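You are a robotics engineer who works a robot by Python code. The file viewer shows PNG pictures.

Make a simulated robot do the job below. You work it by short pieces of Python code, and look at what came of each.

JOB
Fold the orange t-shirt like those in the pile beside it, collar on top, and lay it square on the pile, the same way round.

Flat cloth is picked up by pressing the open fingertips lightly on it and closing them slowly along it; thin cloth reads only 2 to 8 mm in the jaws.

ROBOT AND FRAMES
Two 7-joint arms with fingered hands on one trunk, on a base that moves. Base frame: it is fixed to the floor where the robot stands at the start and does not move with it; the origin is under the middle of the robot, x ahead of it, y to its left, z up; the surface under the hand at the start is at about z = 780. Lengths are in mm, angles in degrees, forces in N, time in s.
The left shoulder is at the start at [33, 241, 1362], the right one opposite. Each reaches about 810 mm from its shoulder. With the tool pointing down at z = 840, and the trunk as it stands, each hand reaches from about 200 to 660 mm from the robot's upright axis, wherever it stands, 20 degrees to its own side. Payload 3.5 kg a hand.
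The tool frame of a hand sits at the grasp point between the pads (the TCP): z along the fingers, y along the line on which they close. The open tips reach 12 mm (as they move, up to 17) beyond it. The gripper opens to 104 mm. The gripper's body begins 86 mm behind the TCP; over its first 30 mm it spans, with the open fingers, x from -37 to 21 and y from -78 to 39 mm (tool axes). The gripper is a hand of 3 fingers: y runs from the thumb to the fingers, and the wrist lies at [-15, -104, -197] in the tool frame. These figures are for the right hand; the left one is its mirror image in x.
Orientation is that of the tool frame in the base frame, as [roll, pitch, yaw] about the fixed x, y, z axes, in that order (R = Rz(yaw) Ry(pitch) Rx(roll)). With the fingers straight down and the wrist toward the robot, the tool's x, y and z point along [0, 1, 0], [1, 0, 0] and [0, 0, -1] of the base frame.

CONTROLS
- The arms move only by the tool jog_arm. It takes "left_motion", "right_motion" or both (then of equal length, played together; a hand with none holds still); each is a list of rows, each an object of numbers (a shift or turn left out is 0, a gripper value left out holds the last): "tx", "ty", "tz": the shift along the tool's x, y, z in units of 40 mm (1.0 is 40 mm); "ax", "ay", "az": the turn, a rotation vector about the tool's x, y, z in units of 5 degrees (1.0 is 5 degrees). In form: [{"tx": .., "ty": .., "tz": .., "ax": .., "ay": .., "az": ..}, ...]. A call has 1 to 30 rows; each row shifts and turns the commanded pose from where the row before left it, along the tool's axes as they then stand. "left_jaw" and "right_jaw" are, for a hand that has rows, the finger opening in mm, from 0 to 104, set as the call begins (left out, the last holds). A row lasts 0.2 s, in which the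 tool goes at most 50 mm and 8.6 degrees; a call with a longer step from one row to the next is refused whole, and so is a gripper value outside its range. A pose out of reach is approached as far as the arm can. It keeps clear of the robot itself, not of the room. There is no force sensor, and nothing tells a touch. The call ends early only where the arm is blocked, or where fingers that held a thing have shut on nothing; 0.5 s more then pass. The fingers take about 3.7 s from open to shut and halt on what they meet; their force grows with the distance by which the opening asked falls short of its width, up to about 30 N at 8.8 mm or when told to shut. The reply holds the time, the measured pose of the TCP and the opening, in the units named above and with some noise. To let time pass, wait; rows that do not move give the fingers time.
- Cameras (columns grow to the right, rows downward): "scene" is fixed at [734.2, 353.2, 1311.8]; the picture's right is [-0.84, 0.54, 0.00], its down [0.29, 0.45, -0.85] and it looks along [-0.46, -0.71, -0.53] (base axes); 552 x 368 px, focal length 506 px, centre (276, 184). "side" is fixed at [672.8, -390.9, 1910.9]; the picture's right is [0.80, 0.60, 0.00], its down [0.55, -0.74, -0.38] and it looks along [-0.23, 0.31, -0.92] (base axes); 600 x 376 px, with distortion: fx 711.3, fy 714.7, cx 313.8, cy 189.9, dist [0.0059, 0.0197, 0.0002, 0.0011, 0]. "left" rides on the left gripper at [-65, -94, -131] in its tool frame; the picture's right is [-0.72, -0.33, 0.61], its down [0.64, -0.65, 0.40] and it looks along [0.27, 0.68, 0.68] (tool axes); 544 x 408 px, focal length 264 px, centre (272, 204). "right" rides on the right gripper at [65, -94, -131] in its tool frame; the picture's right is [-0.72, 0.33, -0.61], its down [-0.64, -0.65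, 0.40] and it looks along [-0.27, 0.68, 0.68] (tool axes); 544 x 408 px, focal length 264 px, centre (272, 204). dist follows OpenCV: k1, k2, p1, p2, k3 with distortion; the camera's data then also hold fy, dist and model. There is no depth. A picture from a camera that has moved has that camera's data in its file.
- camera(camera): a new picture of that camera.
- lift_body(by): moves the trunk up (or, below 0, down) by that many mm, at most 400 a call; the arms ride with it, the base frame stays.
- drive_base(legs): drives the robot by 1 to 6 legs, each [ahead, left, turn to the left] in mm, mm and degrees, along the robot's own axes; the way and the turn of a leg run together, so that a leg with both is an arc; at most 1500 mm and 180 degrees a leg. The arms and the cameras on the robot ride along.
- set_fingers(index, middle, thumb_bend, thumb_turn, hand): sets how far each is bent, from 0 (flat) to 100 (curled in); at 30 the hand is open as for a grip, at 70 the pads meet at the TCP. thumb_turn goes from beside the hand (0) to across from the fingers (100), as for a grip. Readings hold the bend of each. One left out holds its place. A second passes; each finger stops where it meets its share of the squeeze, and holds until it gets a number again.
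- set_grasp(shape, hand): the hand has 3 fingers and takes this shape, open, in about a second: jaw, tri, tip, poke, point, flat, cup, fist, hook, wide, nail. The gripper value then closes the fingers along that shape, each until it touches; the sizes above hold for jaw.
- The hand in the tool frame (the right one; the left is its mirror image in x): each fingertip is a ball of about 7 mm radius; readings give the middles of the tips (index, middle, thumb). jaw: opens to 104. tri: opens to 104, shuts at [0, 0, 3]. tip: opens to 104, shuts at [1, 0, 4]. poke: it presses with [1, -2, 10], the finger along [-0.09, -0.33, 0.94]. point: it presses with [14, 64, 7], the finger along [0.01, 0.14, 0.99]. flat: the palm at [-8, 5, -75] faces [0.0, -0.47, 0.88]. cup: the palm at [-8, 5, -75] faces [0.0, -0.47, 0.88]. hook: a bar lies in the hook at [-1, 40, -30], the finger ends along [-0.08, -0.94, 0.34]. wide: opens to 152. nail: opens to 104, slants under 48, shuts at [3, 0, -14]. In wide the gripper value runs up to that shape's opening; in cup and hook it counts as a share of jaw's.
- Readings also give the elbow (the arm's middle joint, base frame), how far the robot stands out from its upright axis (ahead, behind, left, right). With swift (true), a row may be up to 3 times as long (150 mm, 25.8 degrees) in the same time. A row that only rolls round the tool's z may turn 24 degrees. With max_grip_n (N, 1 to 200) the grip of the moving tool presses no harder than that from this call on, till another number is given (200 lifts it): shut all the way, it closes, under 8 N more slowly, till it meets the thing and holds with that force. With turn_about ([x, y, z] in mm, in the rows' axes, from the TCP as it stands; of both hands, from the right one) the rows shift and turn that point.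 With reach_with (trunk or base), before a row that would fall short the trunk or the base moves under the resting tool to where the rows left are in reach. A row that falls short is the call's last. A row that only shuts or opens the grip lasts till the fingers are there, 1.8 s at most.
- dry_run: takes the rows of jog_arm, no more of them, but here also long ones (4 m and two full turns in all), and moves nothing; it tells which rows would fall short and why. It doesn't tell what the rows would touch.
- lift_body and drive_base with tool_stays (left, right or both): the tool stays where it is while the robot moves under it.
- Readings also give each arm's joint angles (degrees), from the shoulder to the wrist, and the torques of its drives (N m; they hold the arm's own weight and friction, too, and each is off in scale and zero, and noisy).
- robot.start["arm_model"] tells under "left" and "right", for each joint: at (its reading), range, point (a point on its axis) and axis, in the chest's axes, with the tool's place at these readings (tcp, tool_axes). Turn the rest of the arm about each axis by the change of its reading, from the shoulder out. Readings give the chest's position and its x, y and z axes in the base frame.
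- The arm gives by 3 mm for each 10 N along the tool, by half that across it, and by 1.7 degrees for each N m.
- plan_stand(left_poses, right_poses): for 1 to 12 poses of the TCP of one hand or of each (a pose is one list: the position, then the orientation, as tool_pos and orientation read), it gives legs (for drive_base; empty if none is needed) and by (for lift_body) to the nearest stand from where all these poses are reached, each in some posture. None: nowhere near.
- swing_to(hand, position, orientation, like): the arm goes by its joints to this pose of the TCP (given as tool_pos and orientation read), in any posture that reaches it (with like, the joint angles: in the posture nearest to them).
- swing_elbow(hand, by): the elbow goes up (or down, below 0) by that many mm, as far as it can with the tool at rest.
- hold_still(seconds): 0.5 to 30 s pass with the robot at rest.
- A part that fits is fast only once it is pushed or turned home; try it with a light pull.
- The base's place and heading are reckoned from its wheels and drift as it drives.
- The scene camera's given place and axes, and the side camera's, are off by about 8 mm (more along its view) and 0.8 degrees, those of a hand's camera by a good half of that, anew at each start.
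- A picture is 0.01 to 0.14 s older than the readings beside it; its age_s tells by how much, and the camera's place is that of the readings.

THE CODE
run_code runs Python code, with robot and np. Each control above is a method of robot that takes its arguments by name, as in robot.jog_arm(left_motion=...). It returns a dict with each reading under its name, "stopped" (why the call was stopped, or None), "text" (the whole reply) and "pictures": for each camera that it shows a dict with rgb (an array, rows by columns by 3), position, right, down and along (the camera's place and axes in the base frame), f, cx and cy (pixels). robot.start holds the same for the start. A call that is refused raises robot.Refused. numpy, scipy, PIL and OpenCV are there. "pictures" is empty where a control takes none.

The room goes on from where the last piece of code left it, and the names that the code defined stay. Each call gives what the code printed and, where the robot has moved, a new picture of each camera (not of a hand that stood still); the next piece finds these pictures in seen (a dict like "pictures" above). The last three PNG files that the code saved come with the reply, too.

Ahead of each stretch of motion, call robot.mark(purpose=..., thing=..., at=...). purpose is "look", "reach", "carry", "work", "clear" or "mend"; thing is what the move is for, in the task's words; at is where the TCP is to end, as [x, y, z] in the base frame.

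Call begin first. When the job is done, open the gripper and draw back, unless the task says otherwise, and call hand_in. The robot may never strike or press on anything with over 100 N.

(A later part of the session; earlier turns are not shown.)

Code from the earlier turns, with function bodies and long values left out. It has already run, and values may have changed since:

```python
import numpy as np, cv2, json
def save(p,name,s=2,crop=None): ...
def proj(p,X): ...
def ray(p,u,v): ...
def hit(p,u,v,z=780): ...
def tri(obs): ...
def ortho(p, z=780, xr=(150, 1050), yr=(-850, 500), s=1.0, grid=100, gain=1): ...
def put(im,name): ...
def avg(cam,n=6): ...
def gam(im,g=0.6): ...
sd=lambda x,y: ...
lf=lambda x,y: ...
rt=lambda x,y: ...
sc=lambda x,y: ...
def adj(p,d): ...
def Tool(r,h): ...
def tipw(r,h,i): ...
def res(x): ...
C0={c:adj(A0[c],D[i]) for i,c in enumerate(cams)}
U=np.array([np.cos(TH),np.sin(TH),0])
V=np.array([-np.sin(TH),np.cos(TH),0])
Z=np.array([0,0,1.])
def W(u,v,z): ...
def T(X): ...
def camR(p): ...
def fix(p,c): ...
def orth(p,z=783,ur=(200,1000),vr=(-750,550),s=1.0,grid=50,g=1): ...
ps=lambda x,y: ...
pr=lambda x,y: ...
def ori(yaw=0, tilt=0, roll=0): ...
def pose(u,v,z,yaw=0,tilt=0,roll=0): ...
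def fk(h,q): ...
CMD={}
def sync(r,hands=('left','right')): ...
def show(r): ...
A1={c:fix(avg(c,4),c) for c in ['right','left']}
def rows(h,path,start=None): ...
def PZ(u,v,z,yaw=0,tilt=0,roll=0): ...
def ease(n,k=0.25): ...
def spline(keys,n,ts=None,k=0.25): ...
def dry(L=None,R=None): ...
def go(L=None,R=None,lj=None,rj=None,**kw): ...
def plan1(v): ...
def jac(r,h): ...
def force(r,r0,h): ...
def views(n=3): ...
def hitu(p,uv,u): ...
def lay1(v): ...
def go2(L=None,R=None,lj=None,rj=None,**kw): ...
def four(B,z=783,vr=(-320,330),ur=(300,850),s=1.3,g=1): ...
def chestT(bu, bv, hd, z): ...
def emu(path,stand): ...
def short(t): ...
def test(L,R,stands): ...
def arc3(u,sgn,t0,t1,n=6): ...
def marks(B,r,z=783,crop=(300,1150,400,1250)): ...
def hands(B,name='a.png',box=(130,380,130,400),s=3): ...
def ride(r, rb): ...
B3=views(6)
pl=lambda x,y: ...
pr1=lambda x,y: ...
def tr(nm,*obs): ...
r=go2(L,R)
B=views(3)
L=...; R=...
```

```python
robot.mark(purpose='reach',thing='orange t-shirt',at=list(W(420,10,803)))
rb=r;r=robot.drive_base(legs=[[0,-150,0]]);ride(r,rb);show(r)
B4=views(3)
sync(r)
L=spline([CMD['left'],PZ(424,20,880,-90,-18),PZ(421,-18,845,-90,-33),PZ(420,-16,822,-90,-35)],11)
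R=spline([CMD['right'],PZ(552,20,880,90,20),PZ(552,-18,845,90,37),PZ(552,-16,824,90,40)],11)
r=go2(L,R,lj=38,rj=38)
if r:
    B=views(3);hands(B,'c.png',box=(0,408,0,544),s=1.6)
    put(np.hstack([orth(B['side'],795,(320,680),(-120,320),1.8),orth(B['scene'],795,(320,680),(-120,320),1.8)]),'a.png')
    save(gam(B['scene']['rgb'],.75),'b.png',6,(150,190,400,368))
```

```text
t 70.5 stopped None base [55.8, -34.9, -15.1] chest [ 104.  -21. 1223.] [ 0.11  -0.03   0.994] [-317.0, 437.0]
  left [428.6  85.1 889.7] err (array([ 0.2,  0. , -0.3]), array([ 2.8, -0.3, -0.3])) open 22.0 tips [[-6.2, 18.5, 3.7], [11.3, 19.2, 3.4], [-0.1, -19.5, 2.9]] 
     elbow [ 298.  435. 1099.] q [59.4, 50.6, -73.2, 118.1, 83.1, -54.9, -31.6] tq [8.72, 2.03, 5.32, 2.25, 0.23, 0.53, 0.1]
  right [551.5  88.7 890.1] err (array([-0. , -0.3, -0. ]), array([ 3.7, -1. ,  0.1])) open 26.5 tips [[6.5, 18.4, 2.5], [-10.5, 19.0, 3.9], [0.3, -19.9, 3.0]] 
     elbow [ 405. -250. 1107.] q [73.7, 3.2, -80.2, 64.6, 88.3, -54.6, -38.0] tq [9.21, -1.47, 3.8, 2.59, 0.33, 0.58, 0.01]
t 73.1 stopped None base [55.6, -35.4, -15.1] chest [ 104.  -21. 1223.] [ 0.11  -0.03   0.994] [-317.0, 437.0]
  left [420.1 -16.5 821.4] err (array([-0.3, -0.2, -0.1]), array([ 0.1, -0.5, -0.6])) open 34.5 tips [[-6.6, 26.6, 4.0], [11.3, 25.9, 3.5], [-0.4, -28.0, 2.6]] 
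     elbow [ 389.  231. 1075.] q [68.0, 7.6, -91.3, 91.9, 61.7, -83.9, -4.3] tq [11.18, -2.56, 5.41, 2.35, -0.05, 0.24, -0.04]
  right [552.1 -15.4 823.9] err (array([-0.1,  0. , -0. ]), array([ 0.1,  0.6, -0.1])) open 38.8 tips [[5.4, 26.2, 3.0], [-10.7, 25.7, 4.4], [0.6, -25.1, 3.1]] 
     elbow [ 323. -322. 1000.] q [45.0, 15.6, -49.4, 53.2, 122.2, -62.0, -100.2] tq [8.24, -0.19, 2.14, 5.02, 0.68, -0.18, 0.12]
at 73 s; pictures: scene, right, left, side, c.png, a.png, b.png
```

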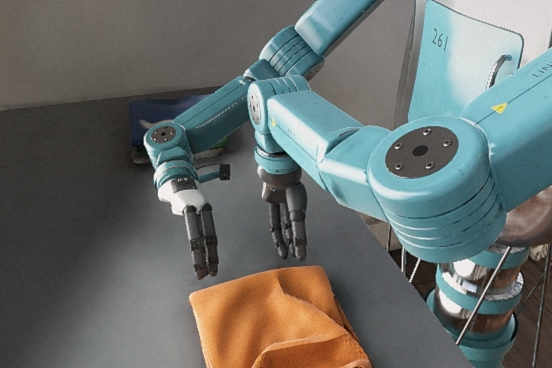

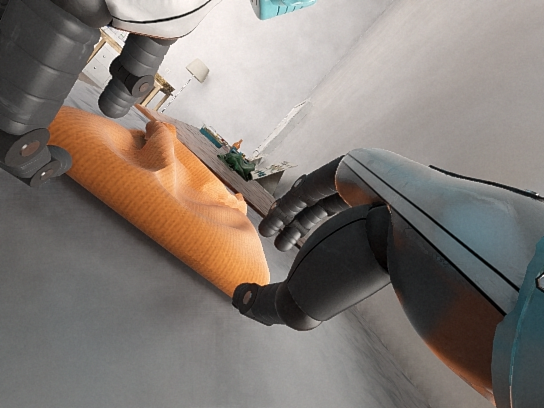

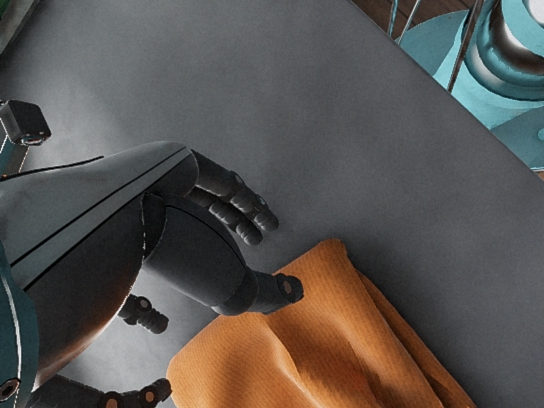

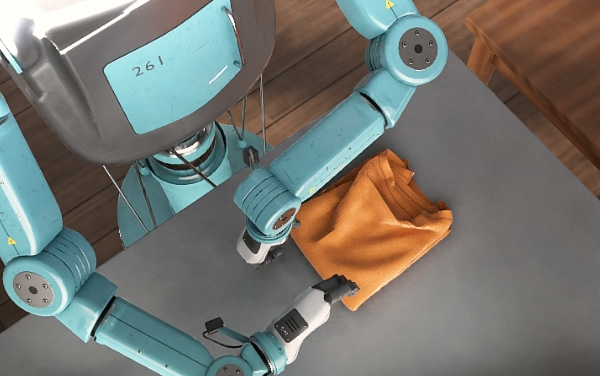

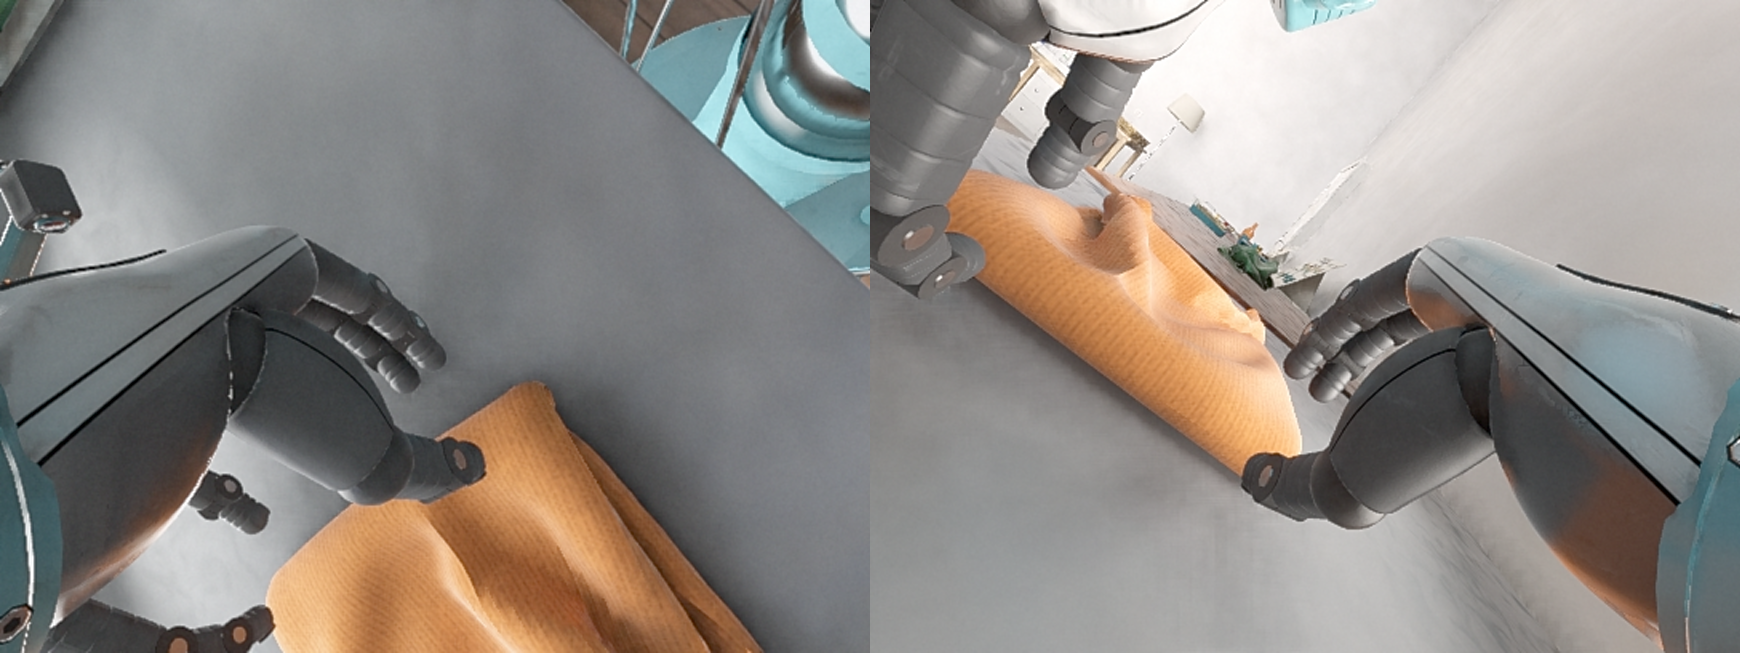

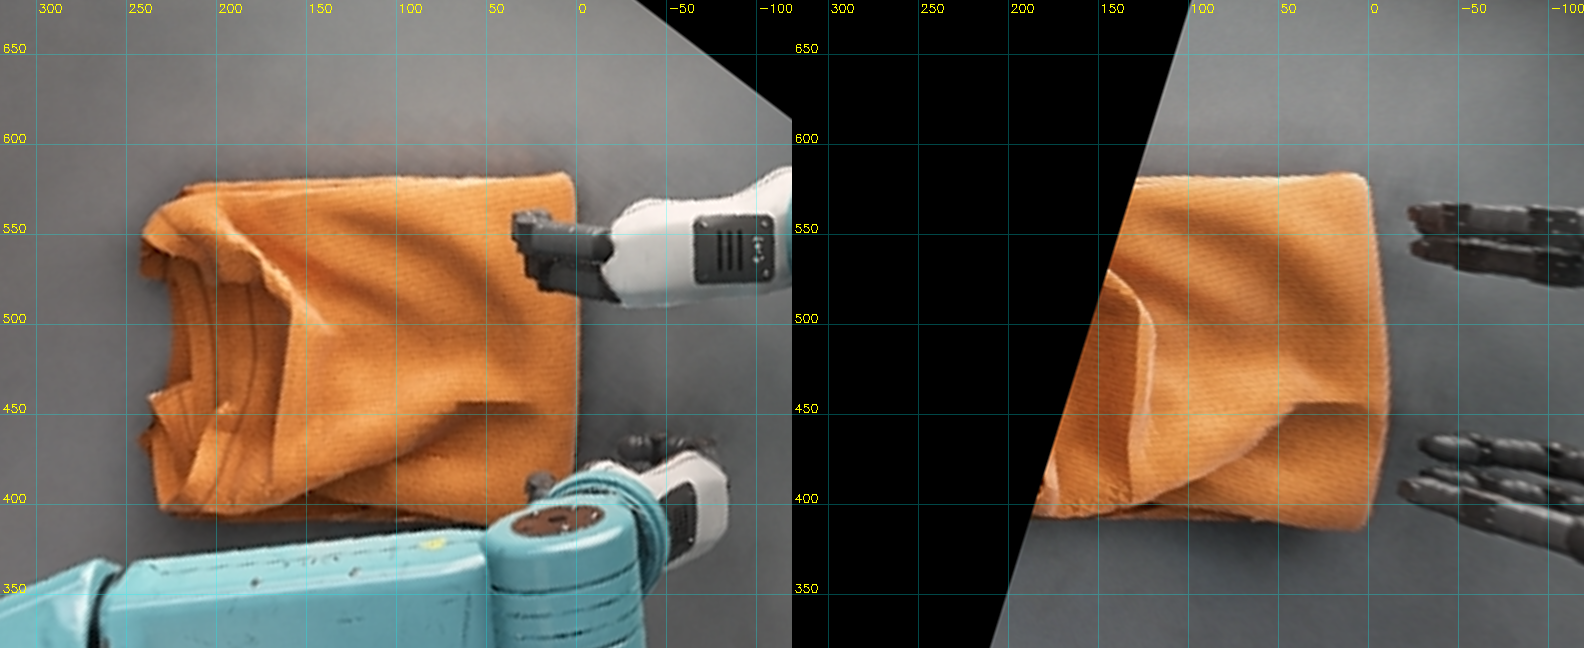

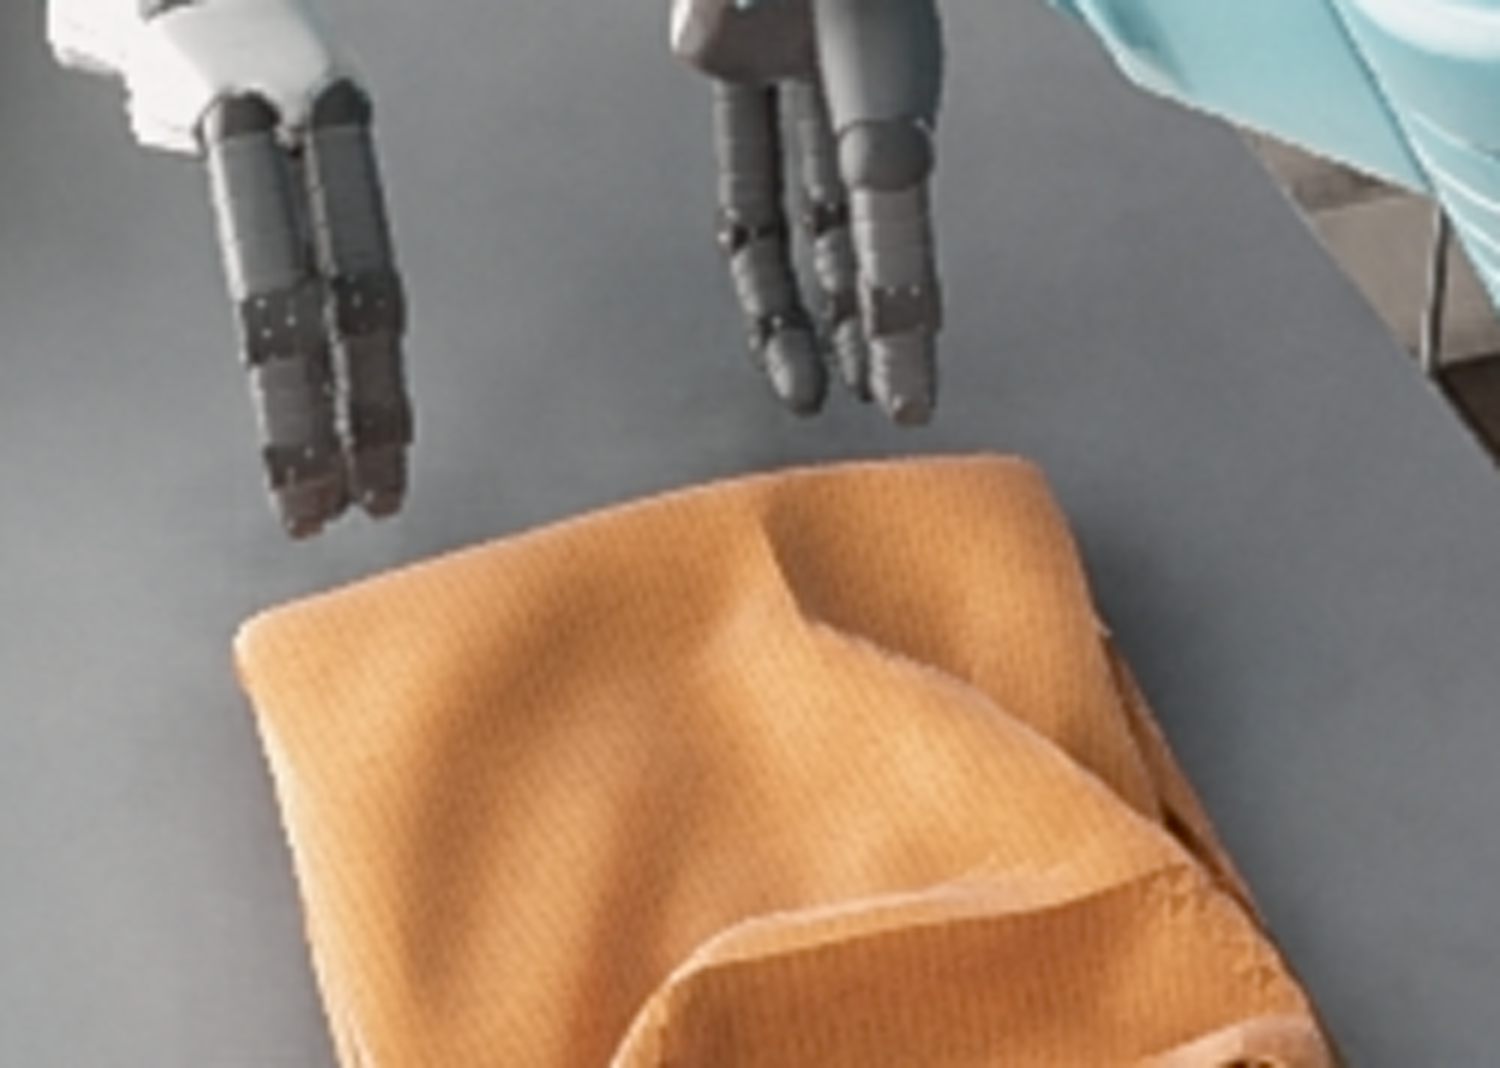

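```python
def orthv(p,v,ur=(360,620),zr=(760,860),s=5):
    us=ur[0]+(np.arange(int((ur[1]-ur[0])*s))+.5)/s;zs=zr[1]-(np.arange(int((zr[1]-zr[0])*s))+.5)/s
    Zz,Uu=np.meshgrid(zs,us,indexing='ij');X=Uu[...,None]*U+v*V+Zz[...,None]*Z
    uv=np.nan_to_num(proj(p,X),nan=-10).astype(np.float32)
    im=cv2.remap(np.clip(p['rgb'],0,255).astype(np.uint8),uv[...,0]-0.5,uv[...,1]-0.5,cv2.INTER_CUBIC)
    for z in range(zr[0],zr[1],10):
        y=int((zr[1]-z)*s);cv2.line(im,(0,y),(im.shape[1],y),(0,200,200),1);cv2.putText(im,str(z),(2,y-2),0,.4,(255,255,0),1)
    for u in range(ur[0],ur[1],20):
        x=int((u-ur[0])*s);cv2.line(im,(x,0),(x,8),(0,200,200),1);cv2.putText(im,str(u),(x+2,12),0,.4,(255,255,0),1)
    return im
put(np.vstack([orthv(B['right'],8),orthv(B['right'],25)]),'a.png')
put(orth(B['left'],795,(340,620),(-80,150),3.5,grid=20),'b.png')
for h in('left','right'): print(h,[T(tipw(r,h,i)).round(1) for i in range(3)])
print(T(B['right']['position']))
```

```text
left [array([413.6, -36.1, 803. ]), array([431.5, -35.8, 803.8]), array([419.7,   8. , 835.2])]
right [array([546.7,   6.6, 838.5]), array([562.8,   7.1, 837.1]), array([551.5, -32.6, 805.4])]
[ 483.86054874 -172.70244474  867.76649563]
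at 73 s; pictures: a.png, b.png
```

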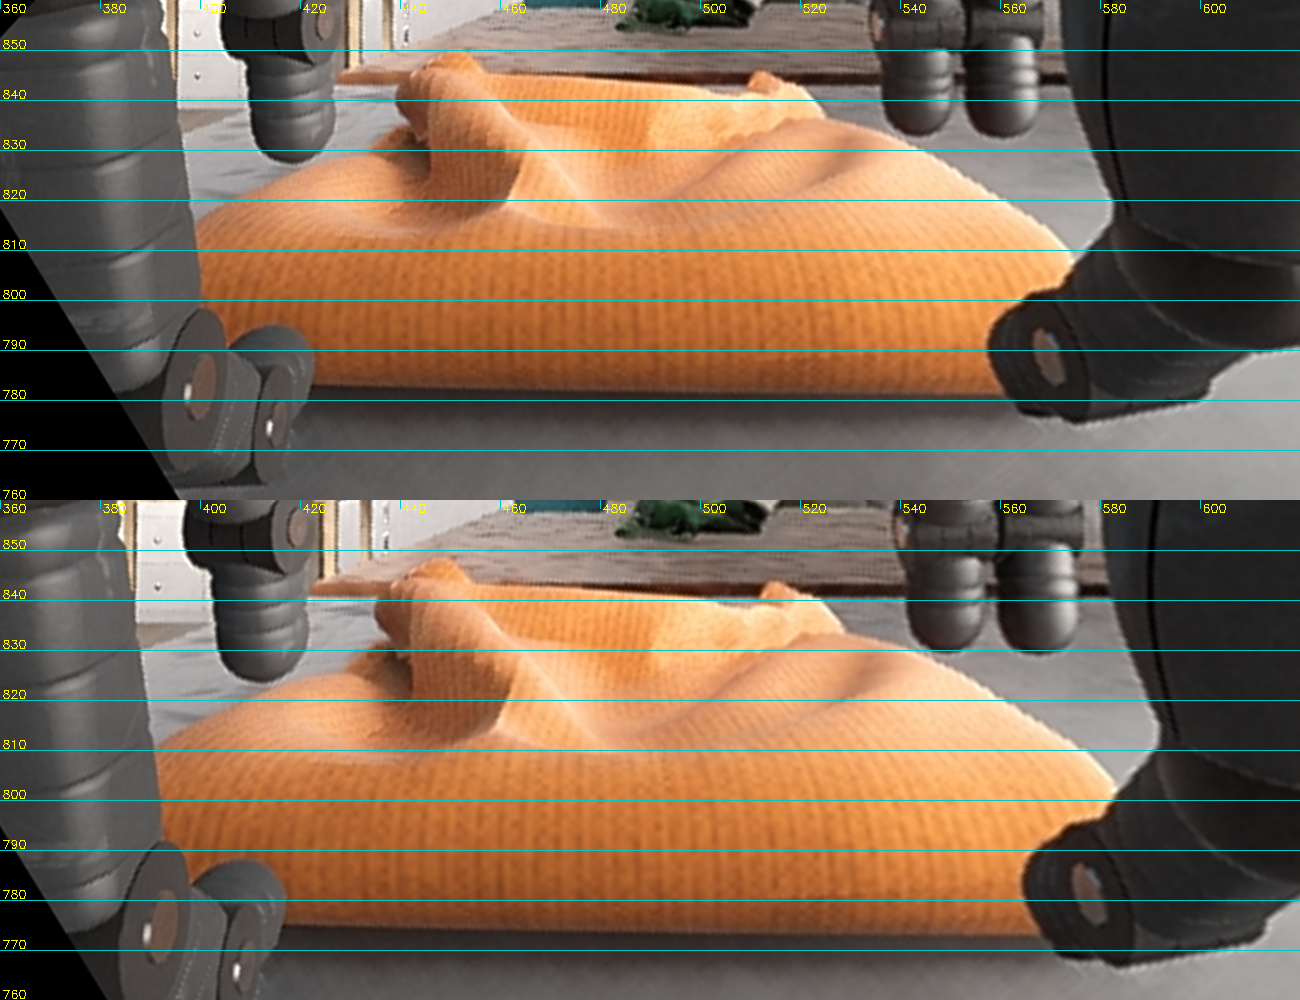

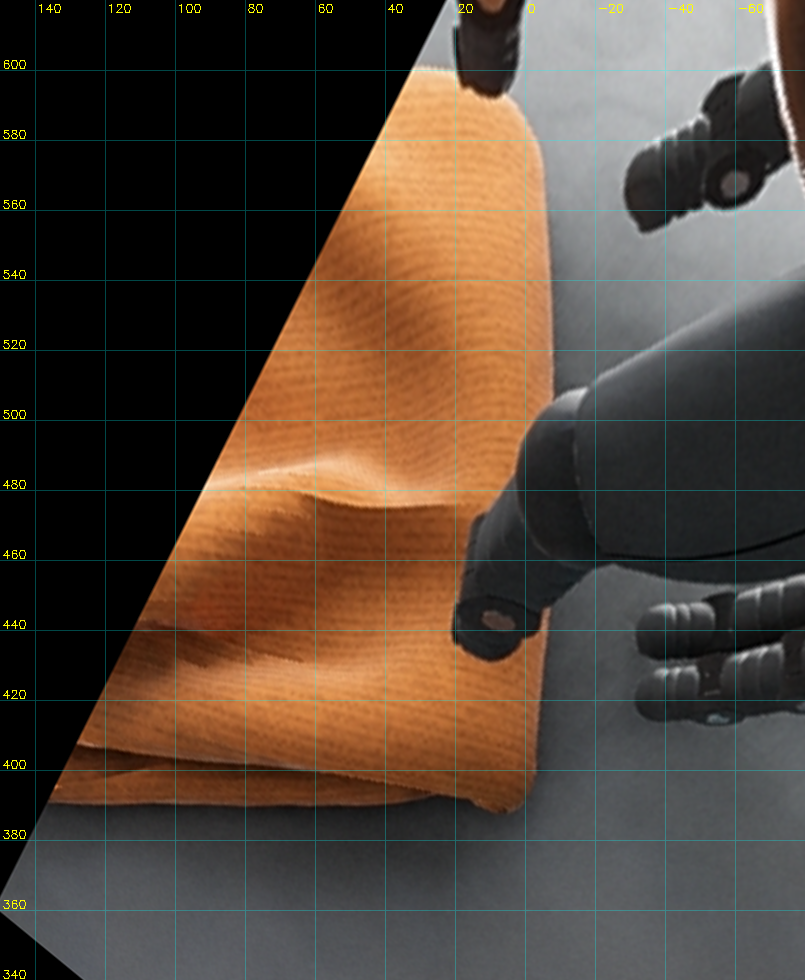

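```python
r0=r
L=spline([CMD['left'],PZ(420,-3,816,-90,-35),PZ(420,1,805,-90,-35)],5)
R=spline([CMD['right'],PZ(551,-1,817,90,40),PZ(551,3,804.5,90,40)],5)
r=go2(L,R)
print([force(r,r0,h) for h in('left','right')])
B=views(2);hands(B,'c.png',box=(60,380,0,400),s=2.2)
```

```text
t 74.6 stopped None base [55.6, -35.4, -15.1] chest [ 104.  -21. 1223.] [ 0.11  -0.03   0.994] [-317.0, 437.0]
  left [4.196e+02 2.000e-01 8.053e+02] err (array([-0.3, -0.2, -0.1]), array([-0.4, -0.8,  0.3])) open 34.5 tips [[-6.2, 24.8, 4.2], [11.3, 25.9, 3.5], [-0.4, -28.0, 2.6]] 
     elbow [ 385.  247. 1069.] q [66.5, 10.5, -92.2, 92.9, 60.2, -82.0, -5.3] tq [10.49, -2.01, 4.76, 2.97, 0.01, 0.14, 0.06]
  right [551.6   2.1 806.3] err (array([-0.1, -0.1,  0.1]), array([ 0.6, -0.9,  1.8])) open 37.5 tips [[6.1, 27.2, 4.7], [-10.7, 25.7, 4.4], [0.3, -23.9, 3.1]] 
     elbow [ 327. -298.  999.] q [45.3, 11.1, -49.0, 46.4, 121.5, -62.3, -104.0] tq [6.53, -1.23, 1.09, 3.39, 0.09, 0.02, -0.01]
[array([ 1.8, -1.4, -0.1]), array([-1.7, -3.8,  5.9])]
at 75 s; pictures: scene, right, left, side, c.png
```

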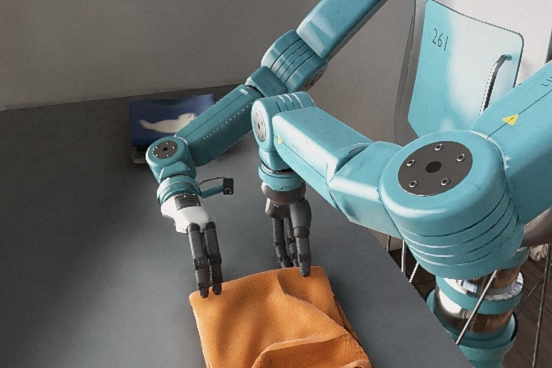

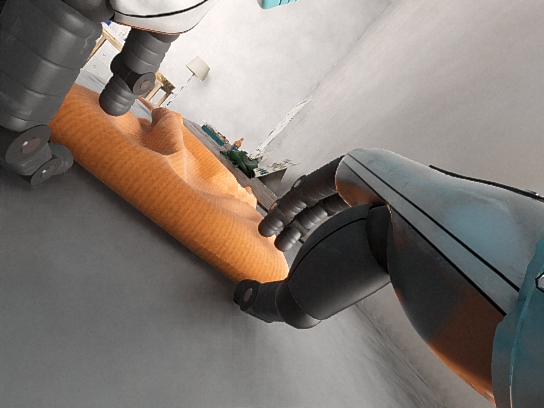

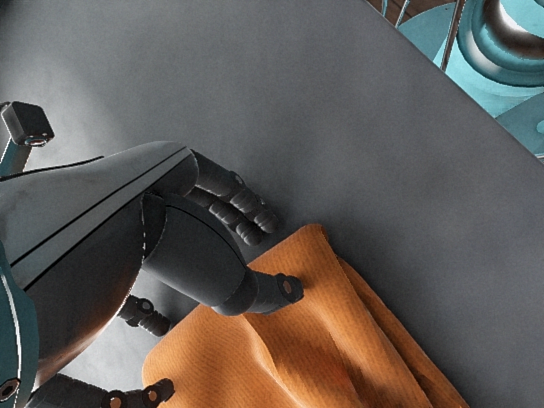

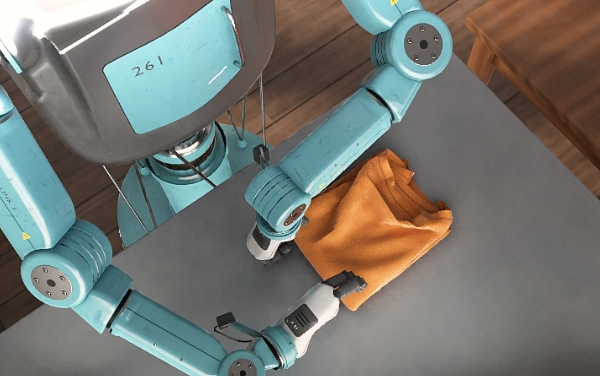

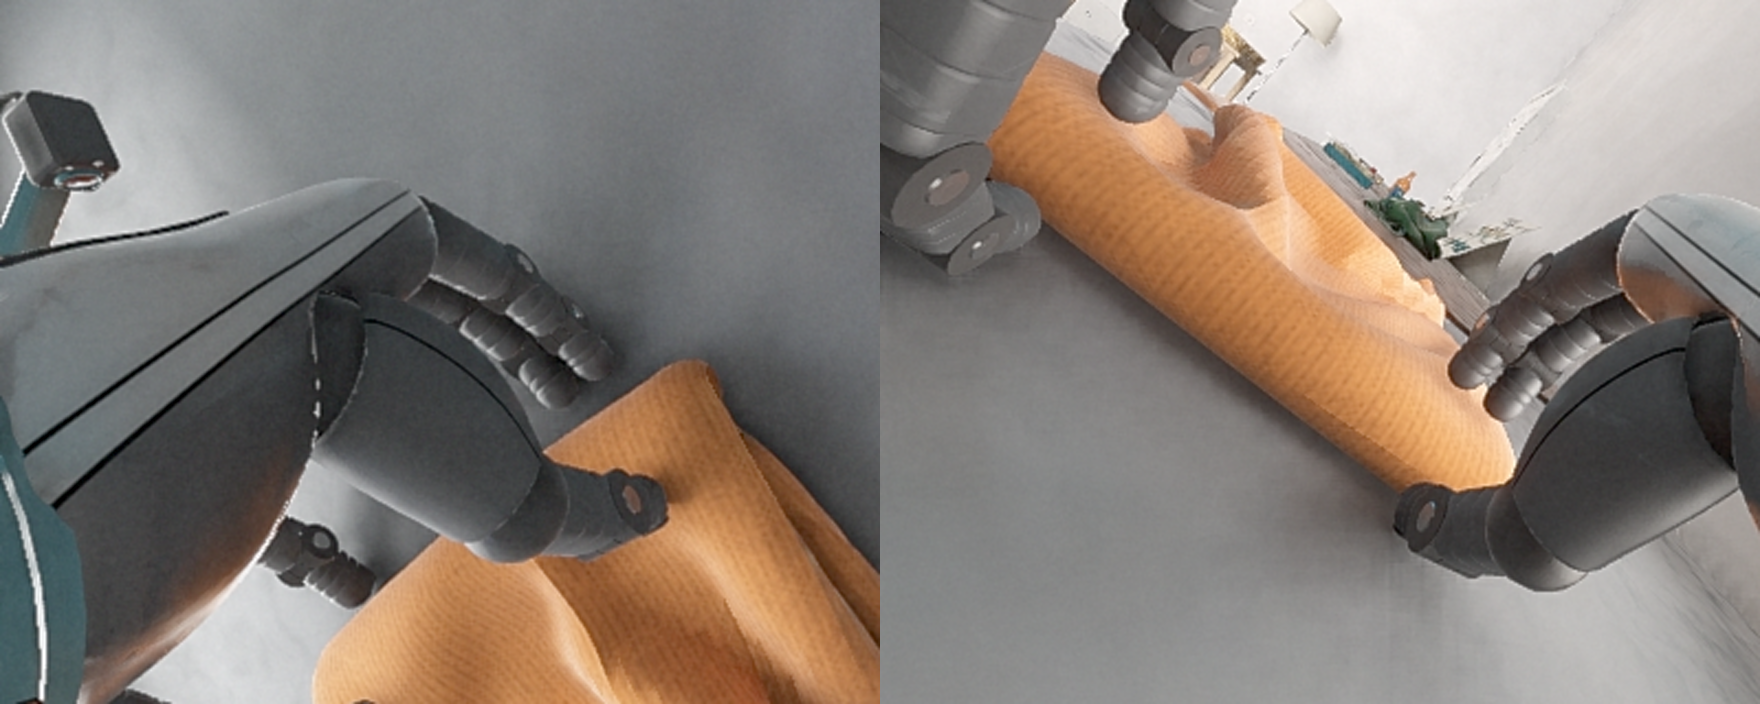

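```python
robot.mark(purpose='work',thing='orange t-shirt',at=list(W(420,14,794)))
L=[PZ(420,1+13*s,805-11*s,-90,-35) for s in [.2,.4,.58,.76,.9,1,1,1]]
R=[PZ(551,3+17*s,804.5-6.5*s,90,40) for s in [.2,.4,.58,.76,.9,1,1,1]]
r=go2(L,R,lj=0,rj=0)
print([force(r,r0,h) for h in('left','right')])
B=views(2);hands(B,'c.png',box=(60,408,0,400),s=2.2)
put(np.hstack([orth(B['side'],795,(320,680),(-120,320),1.8),orth(B['scene'],795,(320,680),(-120,320),1.8)]),'a.png')
```

```text
t 76.7 stopped None base [55.6, -35.3, -15.1] chest [ 103.  -21. 1223.] [ 0.11  -0.03   0.994] [-317.0, 437.0]
  left [419.8  13.6 794.6] err (array([-0.2, -0.2, -0.1]), array([-0.2, -0.4,  0.6])) open 0.0 tips [[-4.1, 1.5, 5.2], [13.4, 2.2, 3.1], [2.2, -13.7, 4.2]] 
     elbow [ 381.  257. 1065.] q [65.6, 12.6, -92.8, 93.5, 59.4, -80.8, -6.3] tq [10.76, -1.93, 4.57, 2.42, -0.05, 0.19, 0.0]
  right [550.5  20.2 799.7] err (array([-0.1,  0.1, -0.1]), array([-0.5,  0.2,  1.7])) open 0.0 tips [[6.0, 5.2, 5.1], [-14.1, 5.0, 4.2], [0.2, -12.4, 3.4]] 
     elbow [ 329. -281.  999.] q [45.9, 7.7, -48.9, 42.3, 120.9, -62.1, -105.7] tq [6.84, -1.09, 1.35, 2.96, 0.23, 0.24, -0.02]
[array([ 0.7, -1.2,  0.9]), array([-2.9, -4.2,  6.5])]
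at 78 s; pictures: scene, right, left, side, c.png, a.png
```

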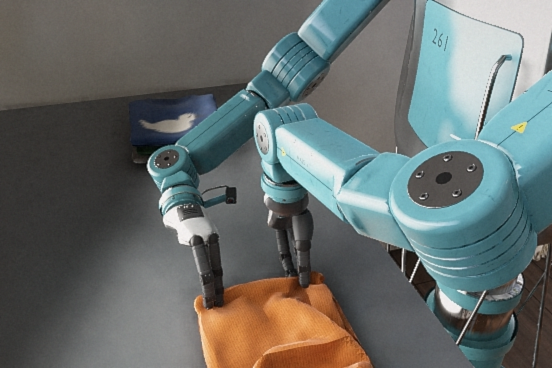

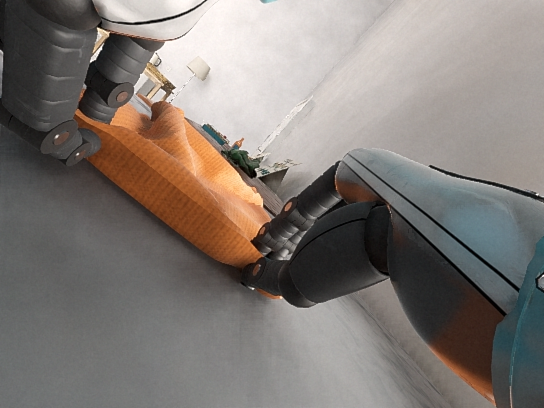

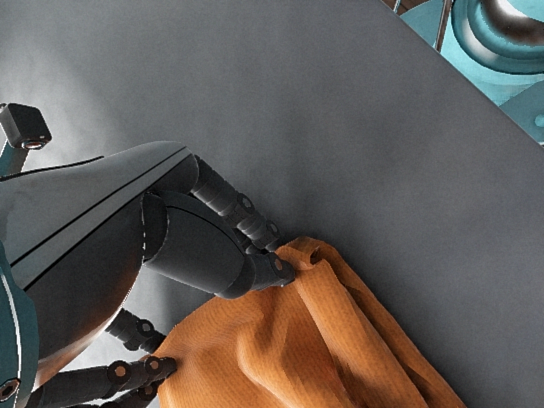

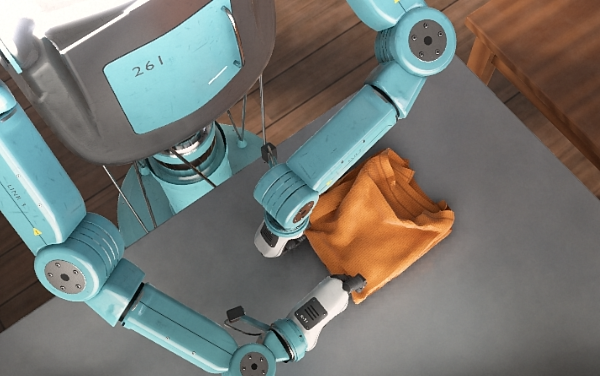

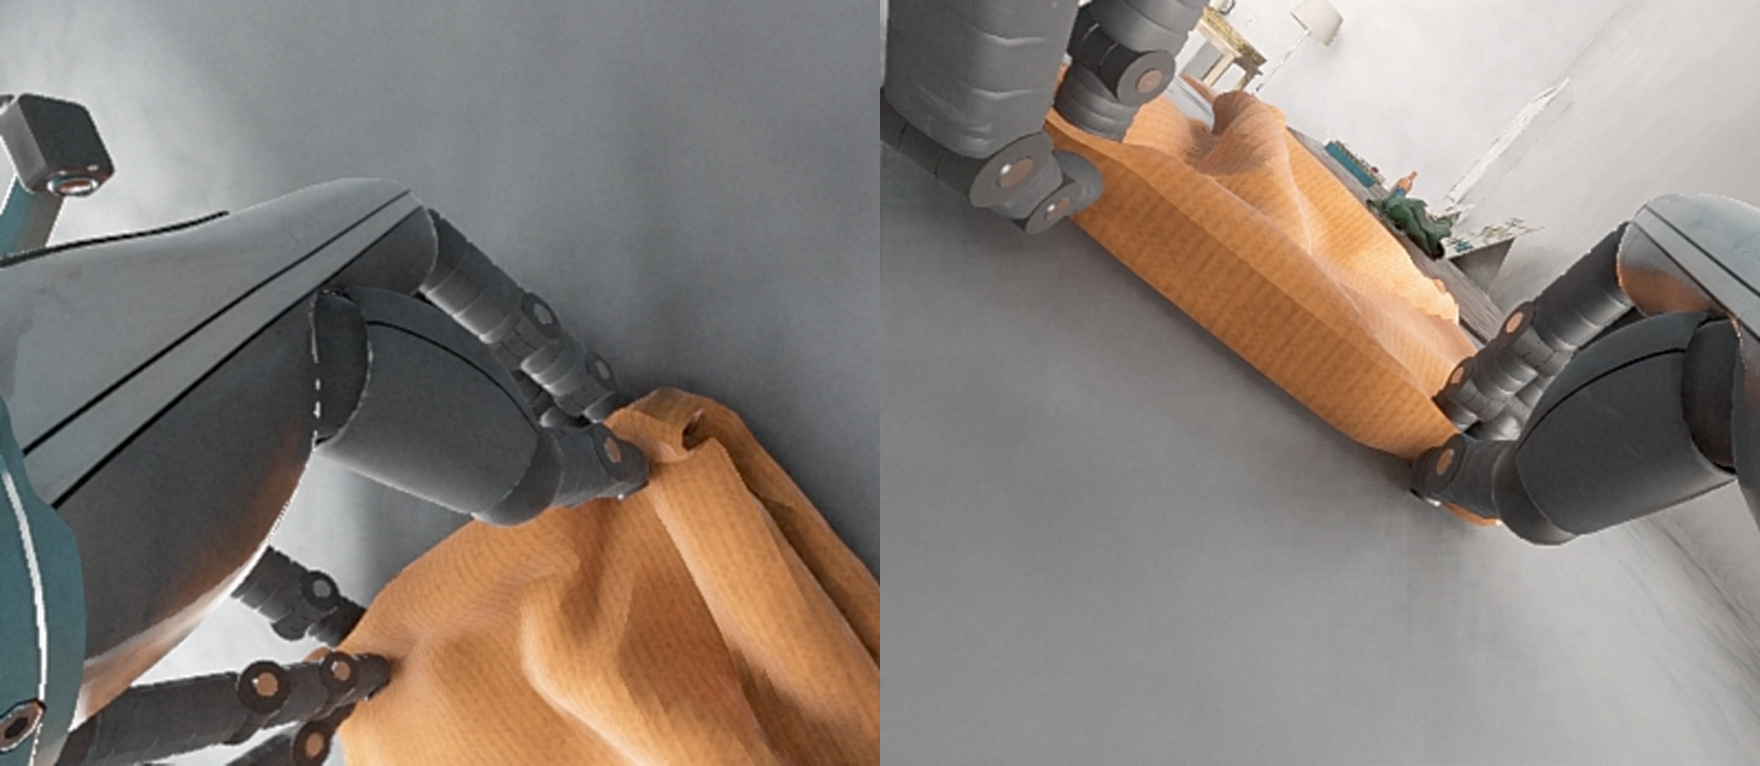

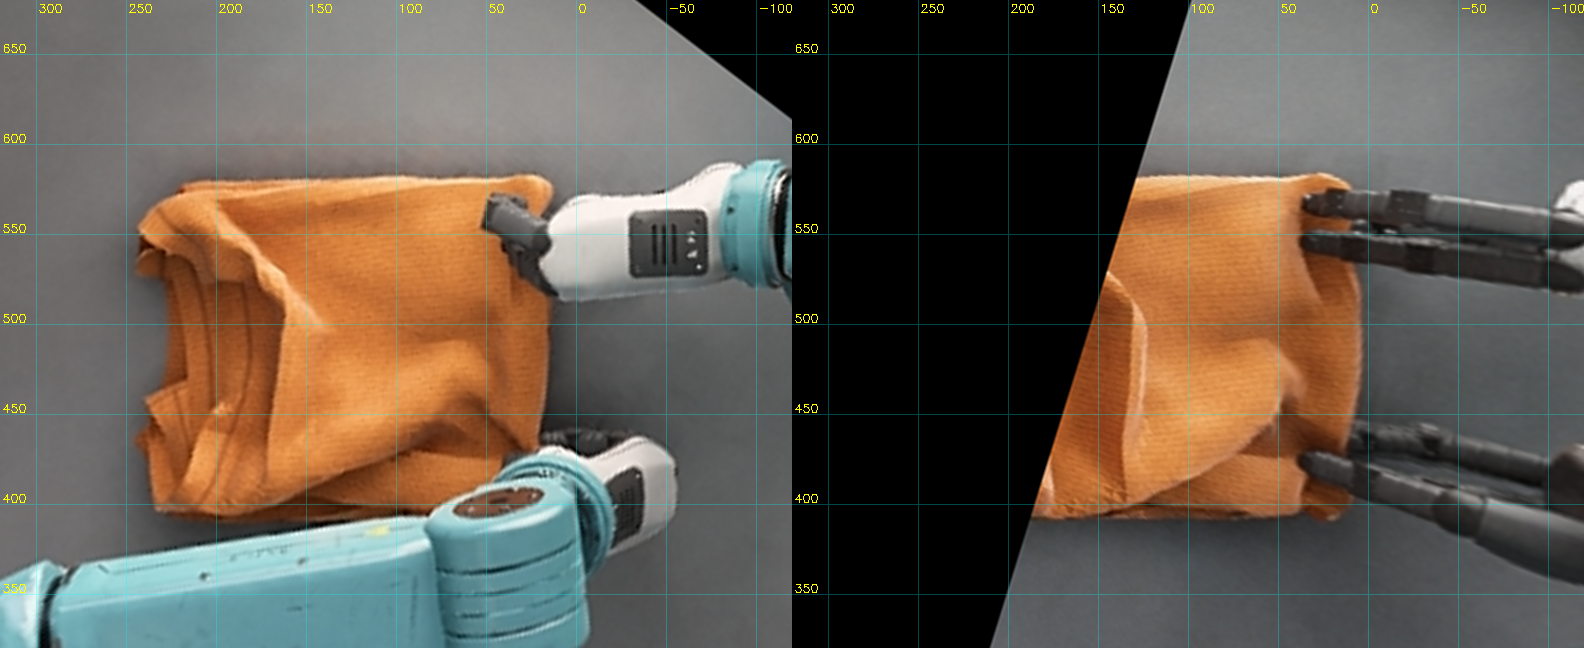

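```python
robot.mark(purpose='carry',thing='orange t-shirt',at=list(W(468,-415,868)))
L=spline([CMD['left'],PZ(421,20,840,-90,-30),PZ(426,20,950,-90,-10)],10)
R=spline([CMD['right'],PZ(552,24,843,90,34),PZ(557,22,952,90,13)],10)
r=go2(L,R)
B=views(2);hands(B,'c.png',box=(0,408,0,544),s=1.6)
save(gam(B['scene']['rgb'],.75),'b.png',4,(120,90,420,368))
```

```text
t 80.1 stopped None base [55.6, -35.4, -15.1] chest [ 104.  -21. 1223.] [ 0.11  -0.03   0.994] [-317.0, 437.0]
  left [426.1  19.7 950.6] err (array([ 0.1, -0. , -0.2]), array([ 0.1, -0.3,  0.6])) open 0.0 tips [[-6.0, 1.8, 3.8], [8.7, 3.4, 3.5], [1.1, -13.2, 4.3]] 
     elbow [ 373.  355. 1116.] q [71.9, 31.9, -74.0, 118.0, 76.4, -75.0, -8.5] tq [10.3, -0.49, 5.49, 1.63, 0.16, 0.46, 0.02]
  right [556.9  22.3 951.7] err (array([0.1, 0.1, 0.1]), array([-0.1,  0.3, -0.3])) open 0.0 tips [[6.0, 5.1, 4.8], [-8.3, 6.0, 3.8], [0.7, -11.9, 4.4]] 
     elbow [ 394. -340. 1109.] q [72.3, 20.0, -71.9, 80.5, 97.8, -54.8, -43.2] tq [9.27, -0.87, 4.46, 2.38, 0.45, 0.64, 0.02]
at 81 s; pictures: scene, right, left, side, c.png, b.png
```

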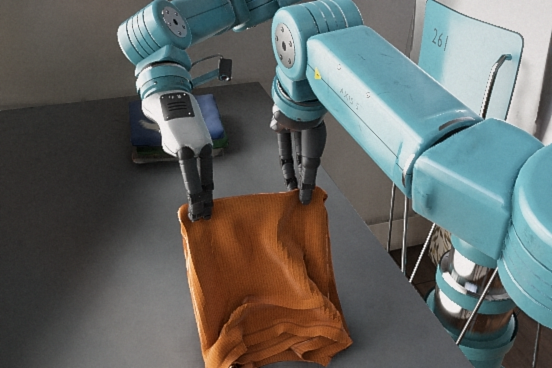

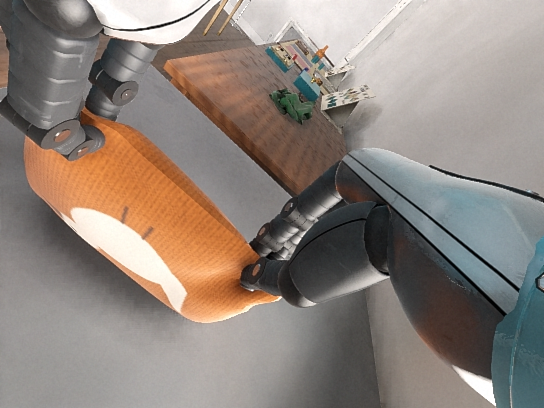

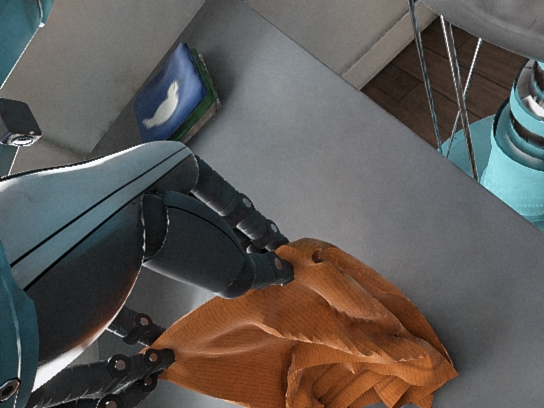

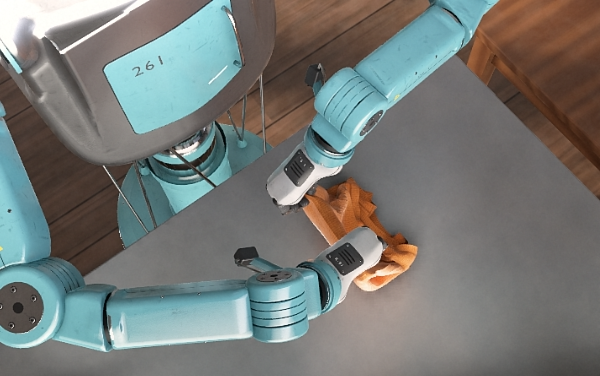

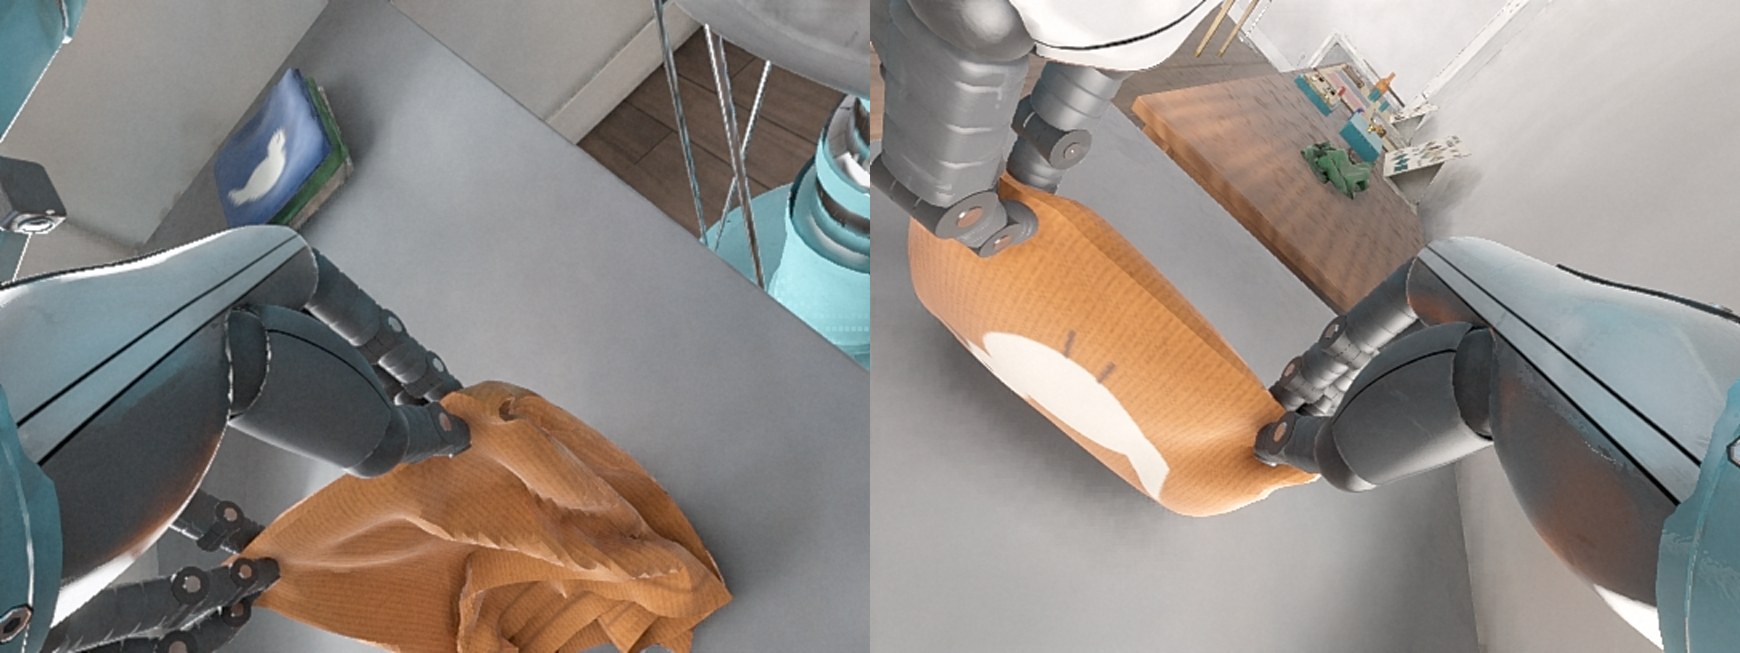

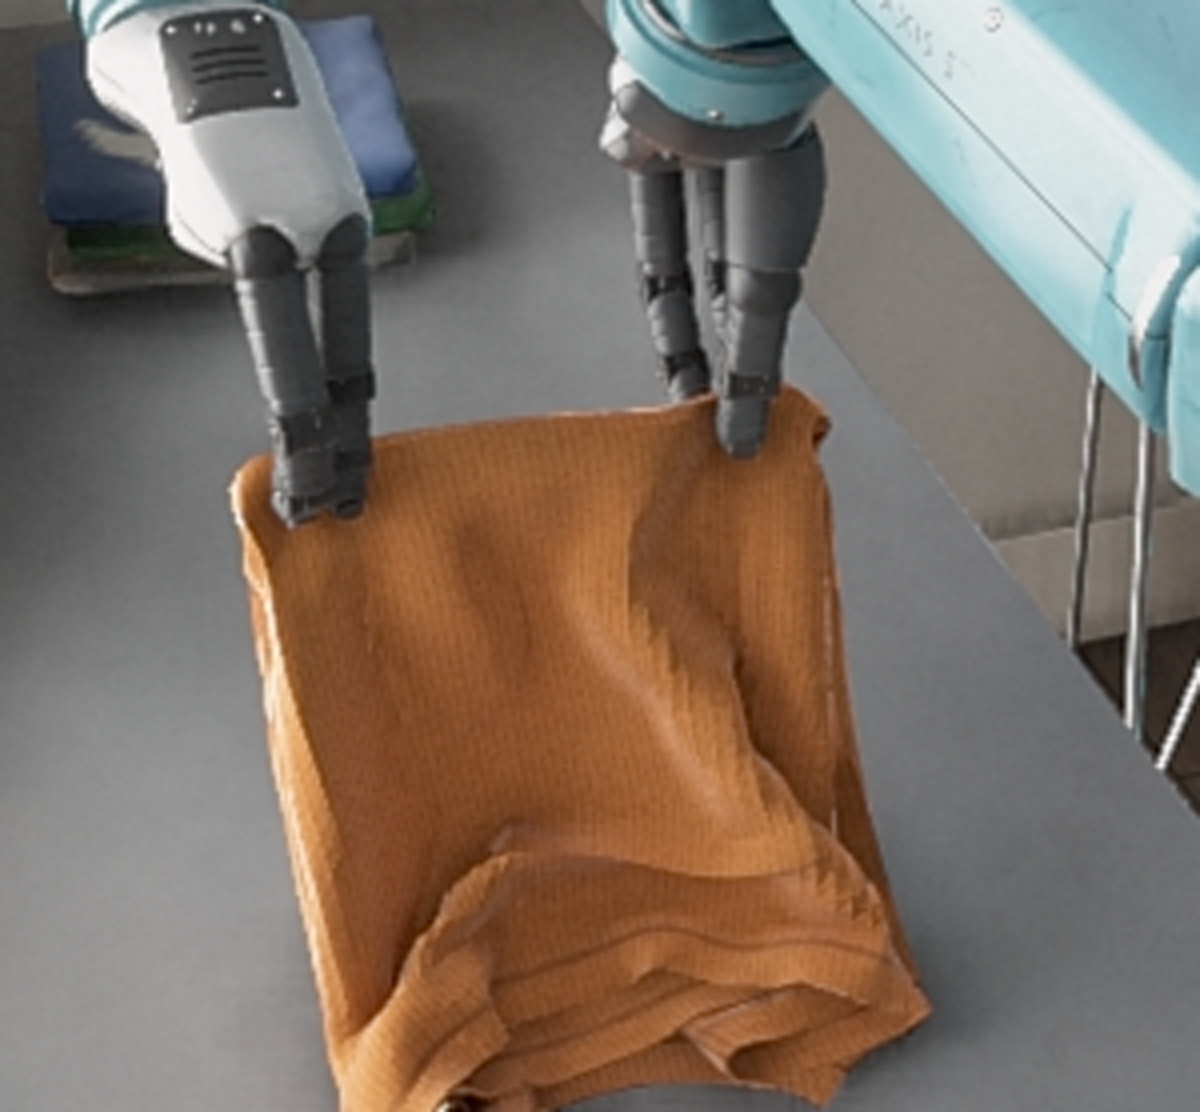

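```python
PY=-3.3
def pair(u,v,z,tl,tr_=None,half=65.3,yaw=PY,dz=0):
    c,s=np.cos(np.radians(yaw)),np.sin(np.radians(yaw))
    return PZ(u-half*c,v-half*s,z,-90+yaw,tl),PZ(u+half*c,v+half*s,z+dz,90+yaw,-tl if tr_ is None else tr_)
K=[pair(497,0,1030,0,2,yaw=0),pair(508,-90,1098,12,-10,yaw=-1),pair(524,-340,1112,30)]
L=spline([CMD['left']]+[k[0] for k in K],22,k=.35);R=spline([CMD['right']]+[k[1] for k in K],22,k=.35)
r=go2(L,R)
if r:
    B=views(2);hands(B,'c.png',box=(0,408,0,544),s=1.6)
    save(gam(B['scene']['rgb'],.75),'b.png',5,(80,0,330,220))
```

```text
t 90.0 stopped None base [55.6, -35.4, -15.1] chest [ 104.  -21. 1223.] [ 0.11  -0.03   0.994] [-317.0, 437.0]
  left [ 458.9 -335.6 1113. ] err (array([-0.2,  0.1,  0.1]), array([0. , 0.6, 1. ])) open 0.0 tips [[-6.0, 1.8, 3.8], [9.5, 4.2, 3.9], [1.6, -11.6, 3.3]] 
     elbow [ 408.  119. 1194.] q [90.1, -13.9, -79.4, 67.4, 101.6, -34.1, -24.1] tq [13.04, -1.29, 5.95, 1.38, 0.3, 0.82, 0.12]
  right [ 589.2 -342.5 1112.2] err (array([ 0.3, -0.1,  0.1]), array([0. , 1.3, 0.2])) open 0.0 tips [[5.9, 2.8, 3.3], [-6.4, 4.3, 2.8], [0.9, -13.1, 4.0]] 
     elbow [ 361. -446. 1255.] q [103.5, 43.0, -78.9, 73.3, 96.0, -102.7, -54.4] tq [8.9, -0.86, 3.88, -0.5, 0.0, 0.03, -0.05]
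at 90 s; pictures: scene, right, left, side, c.png, b.png
```

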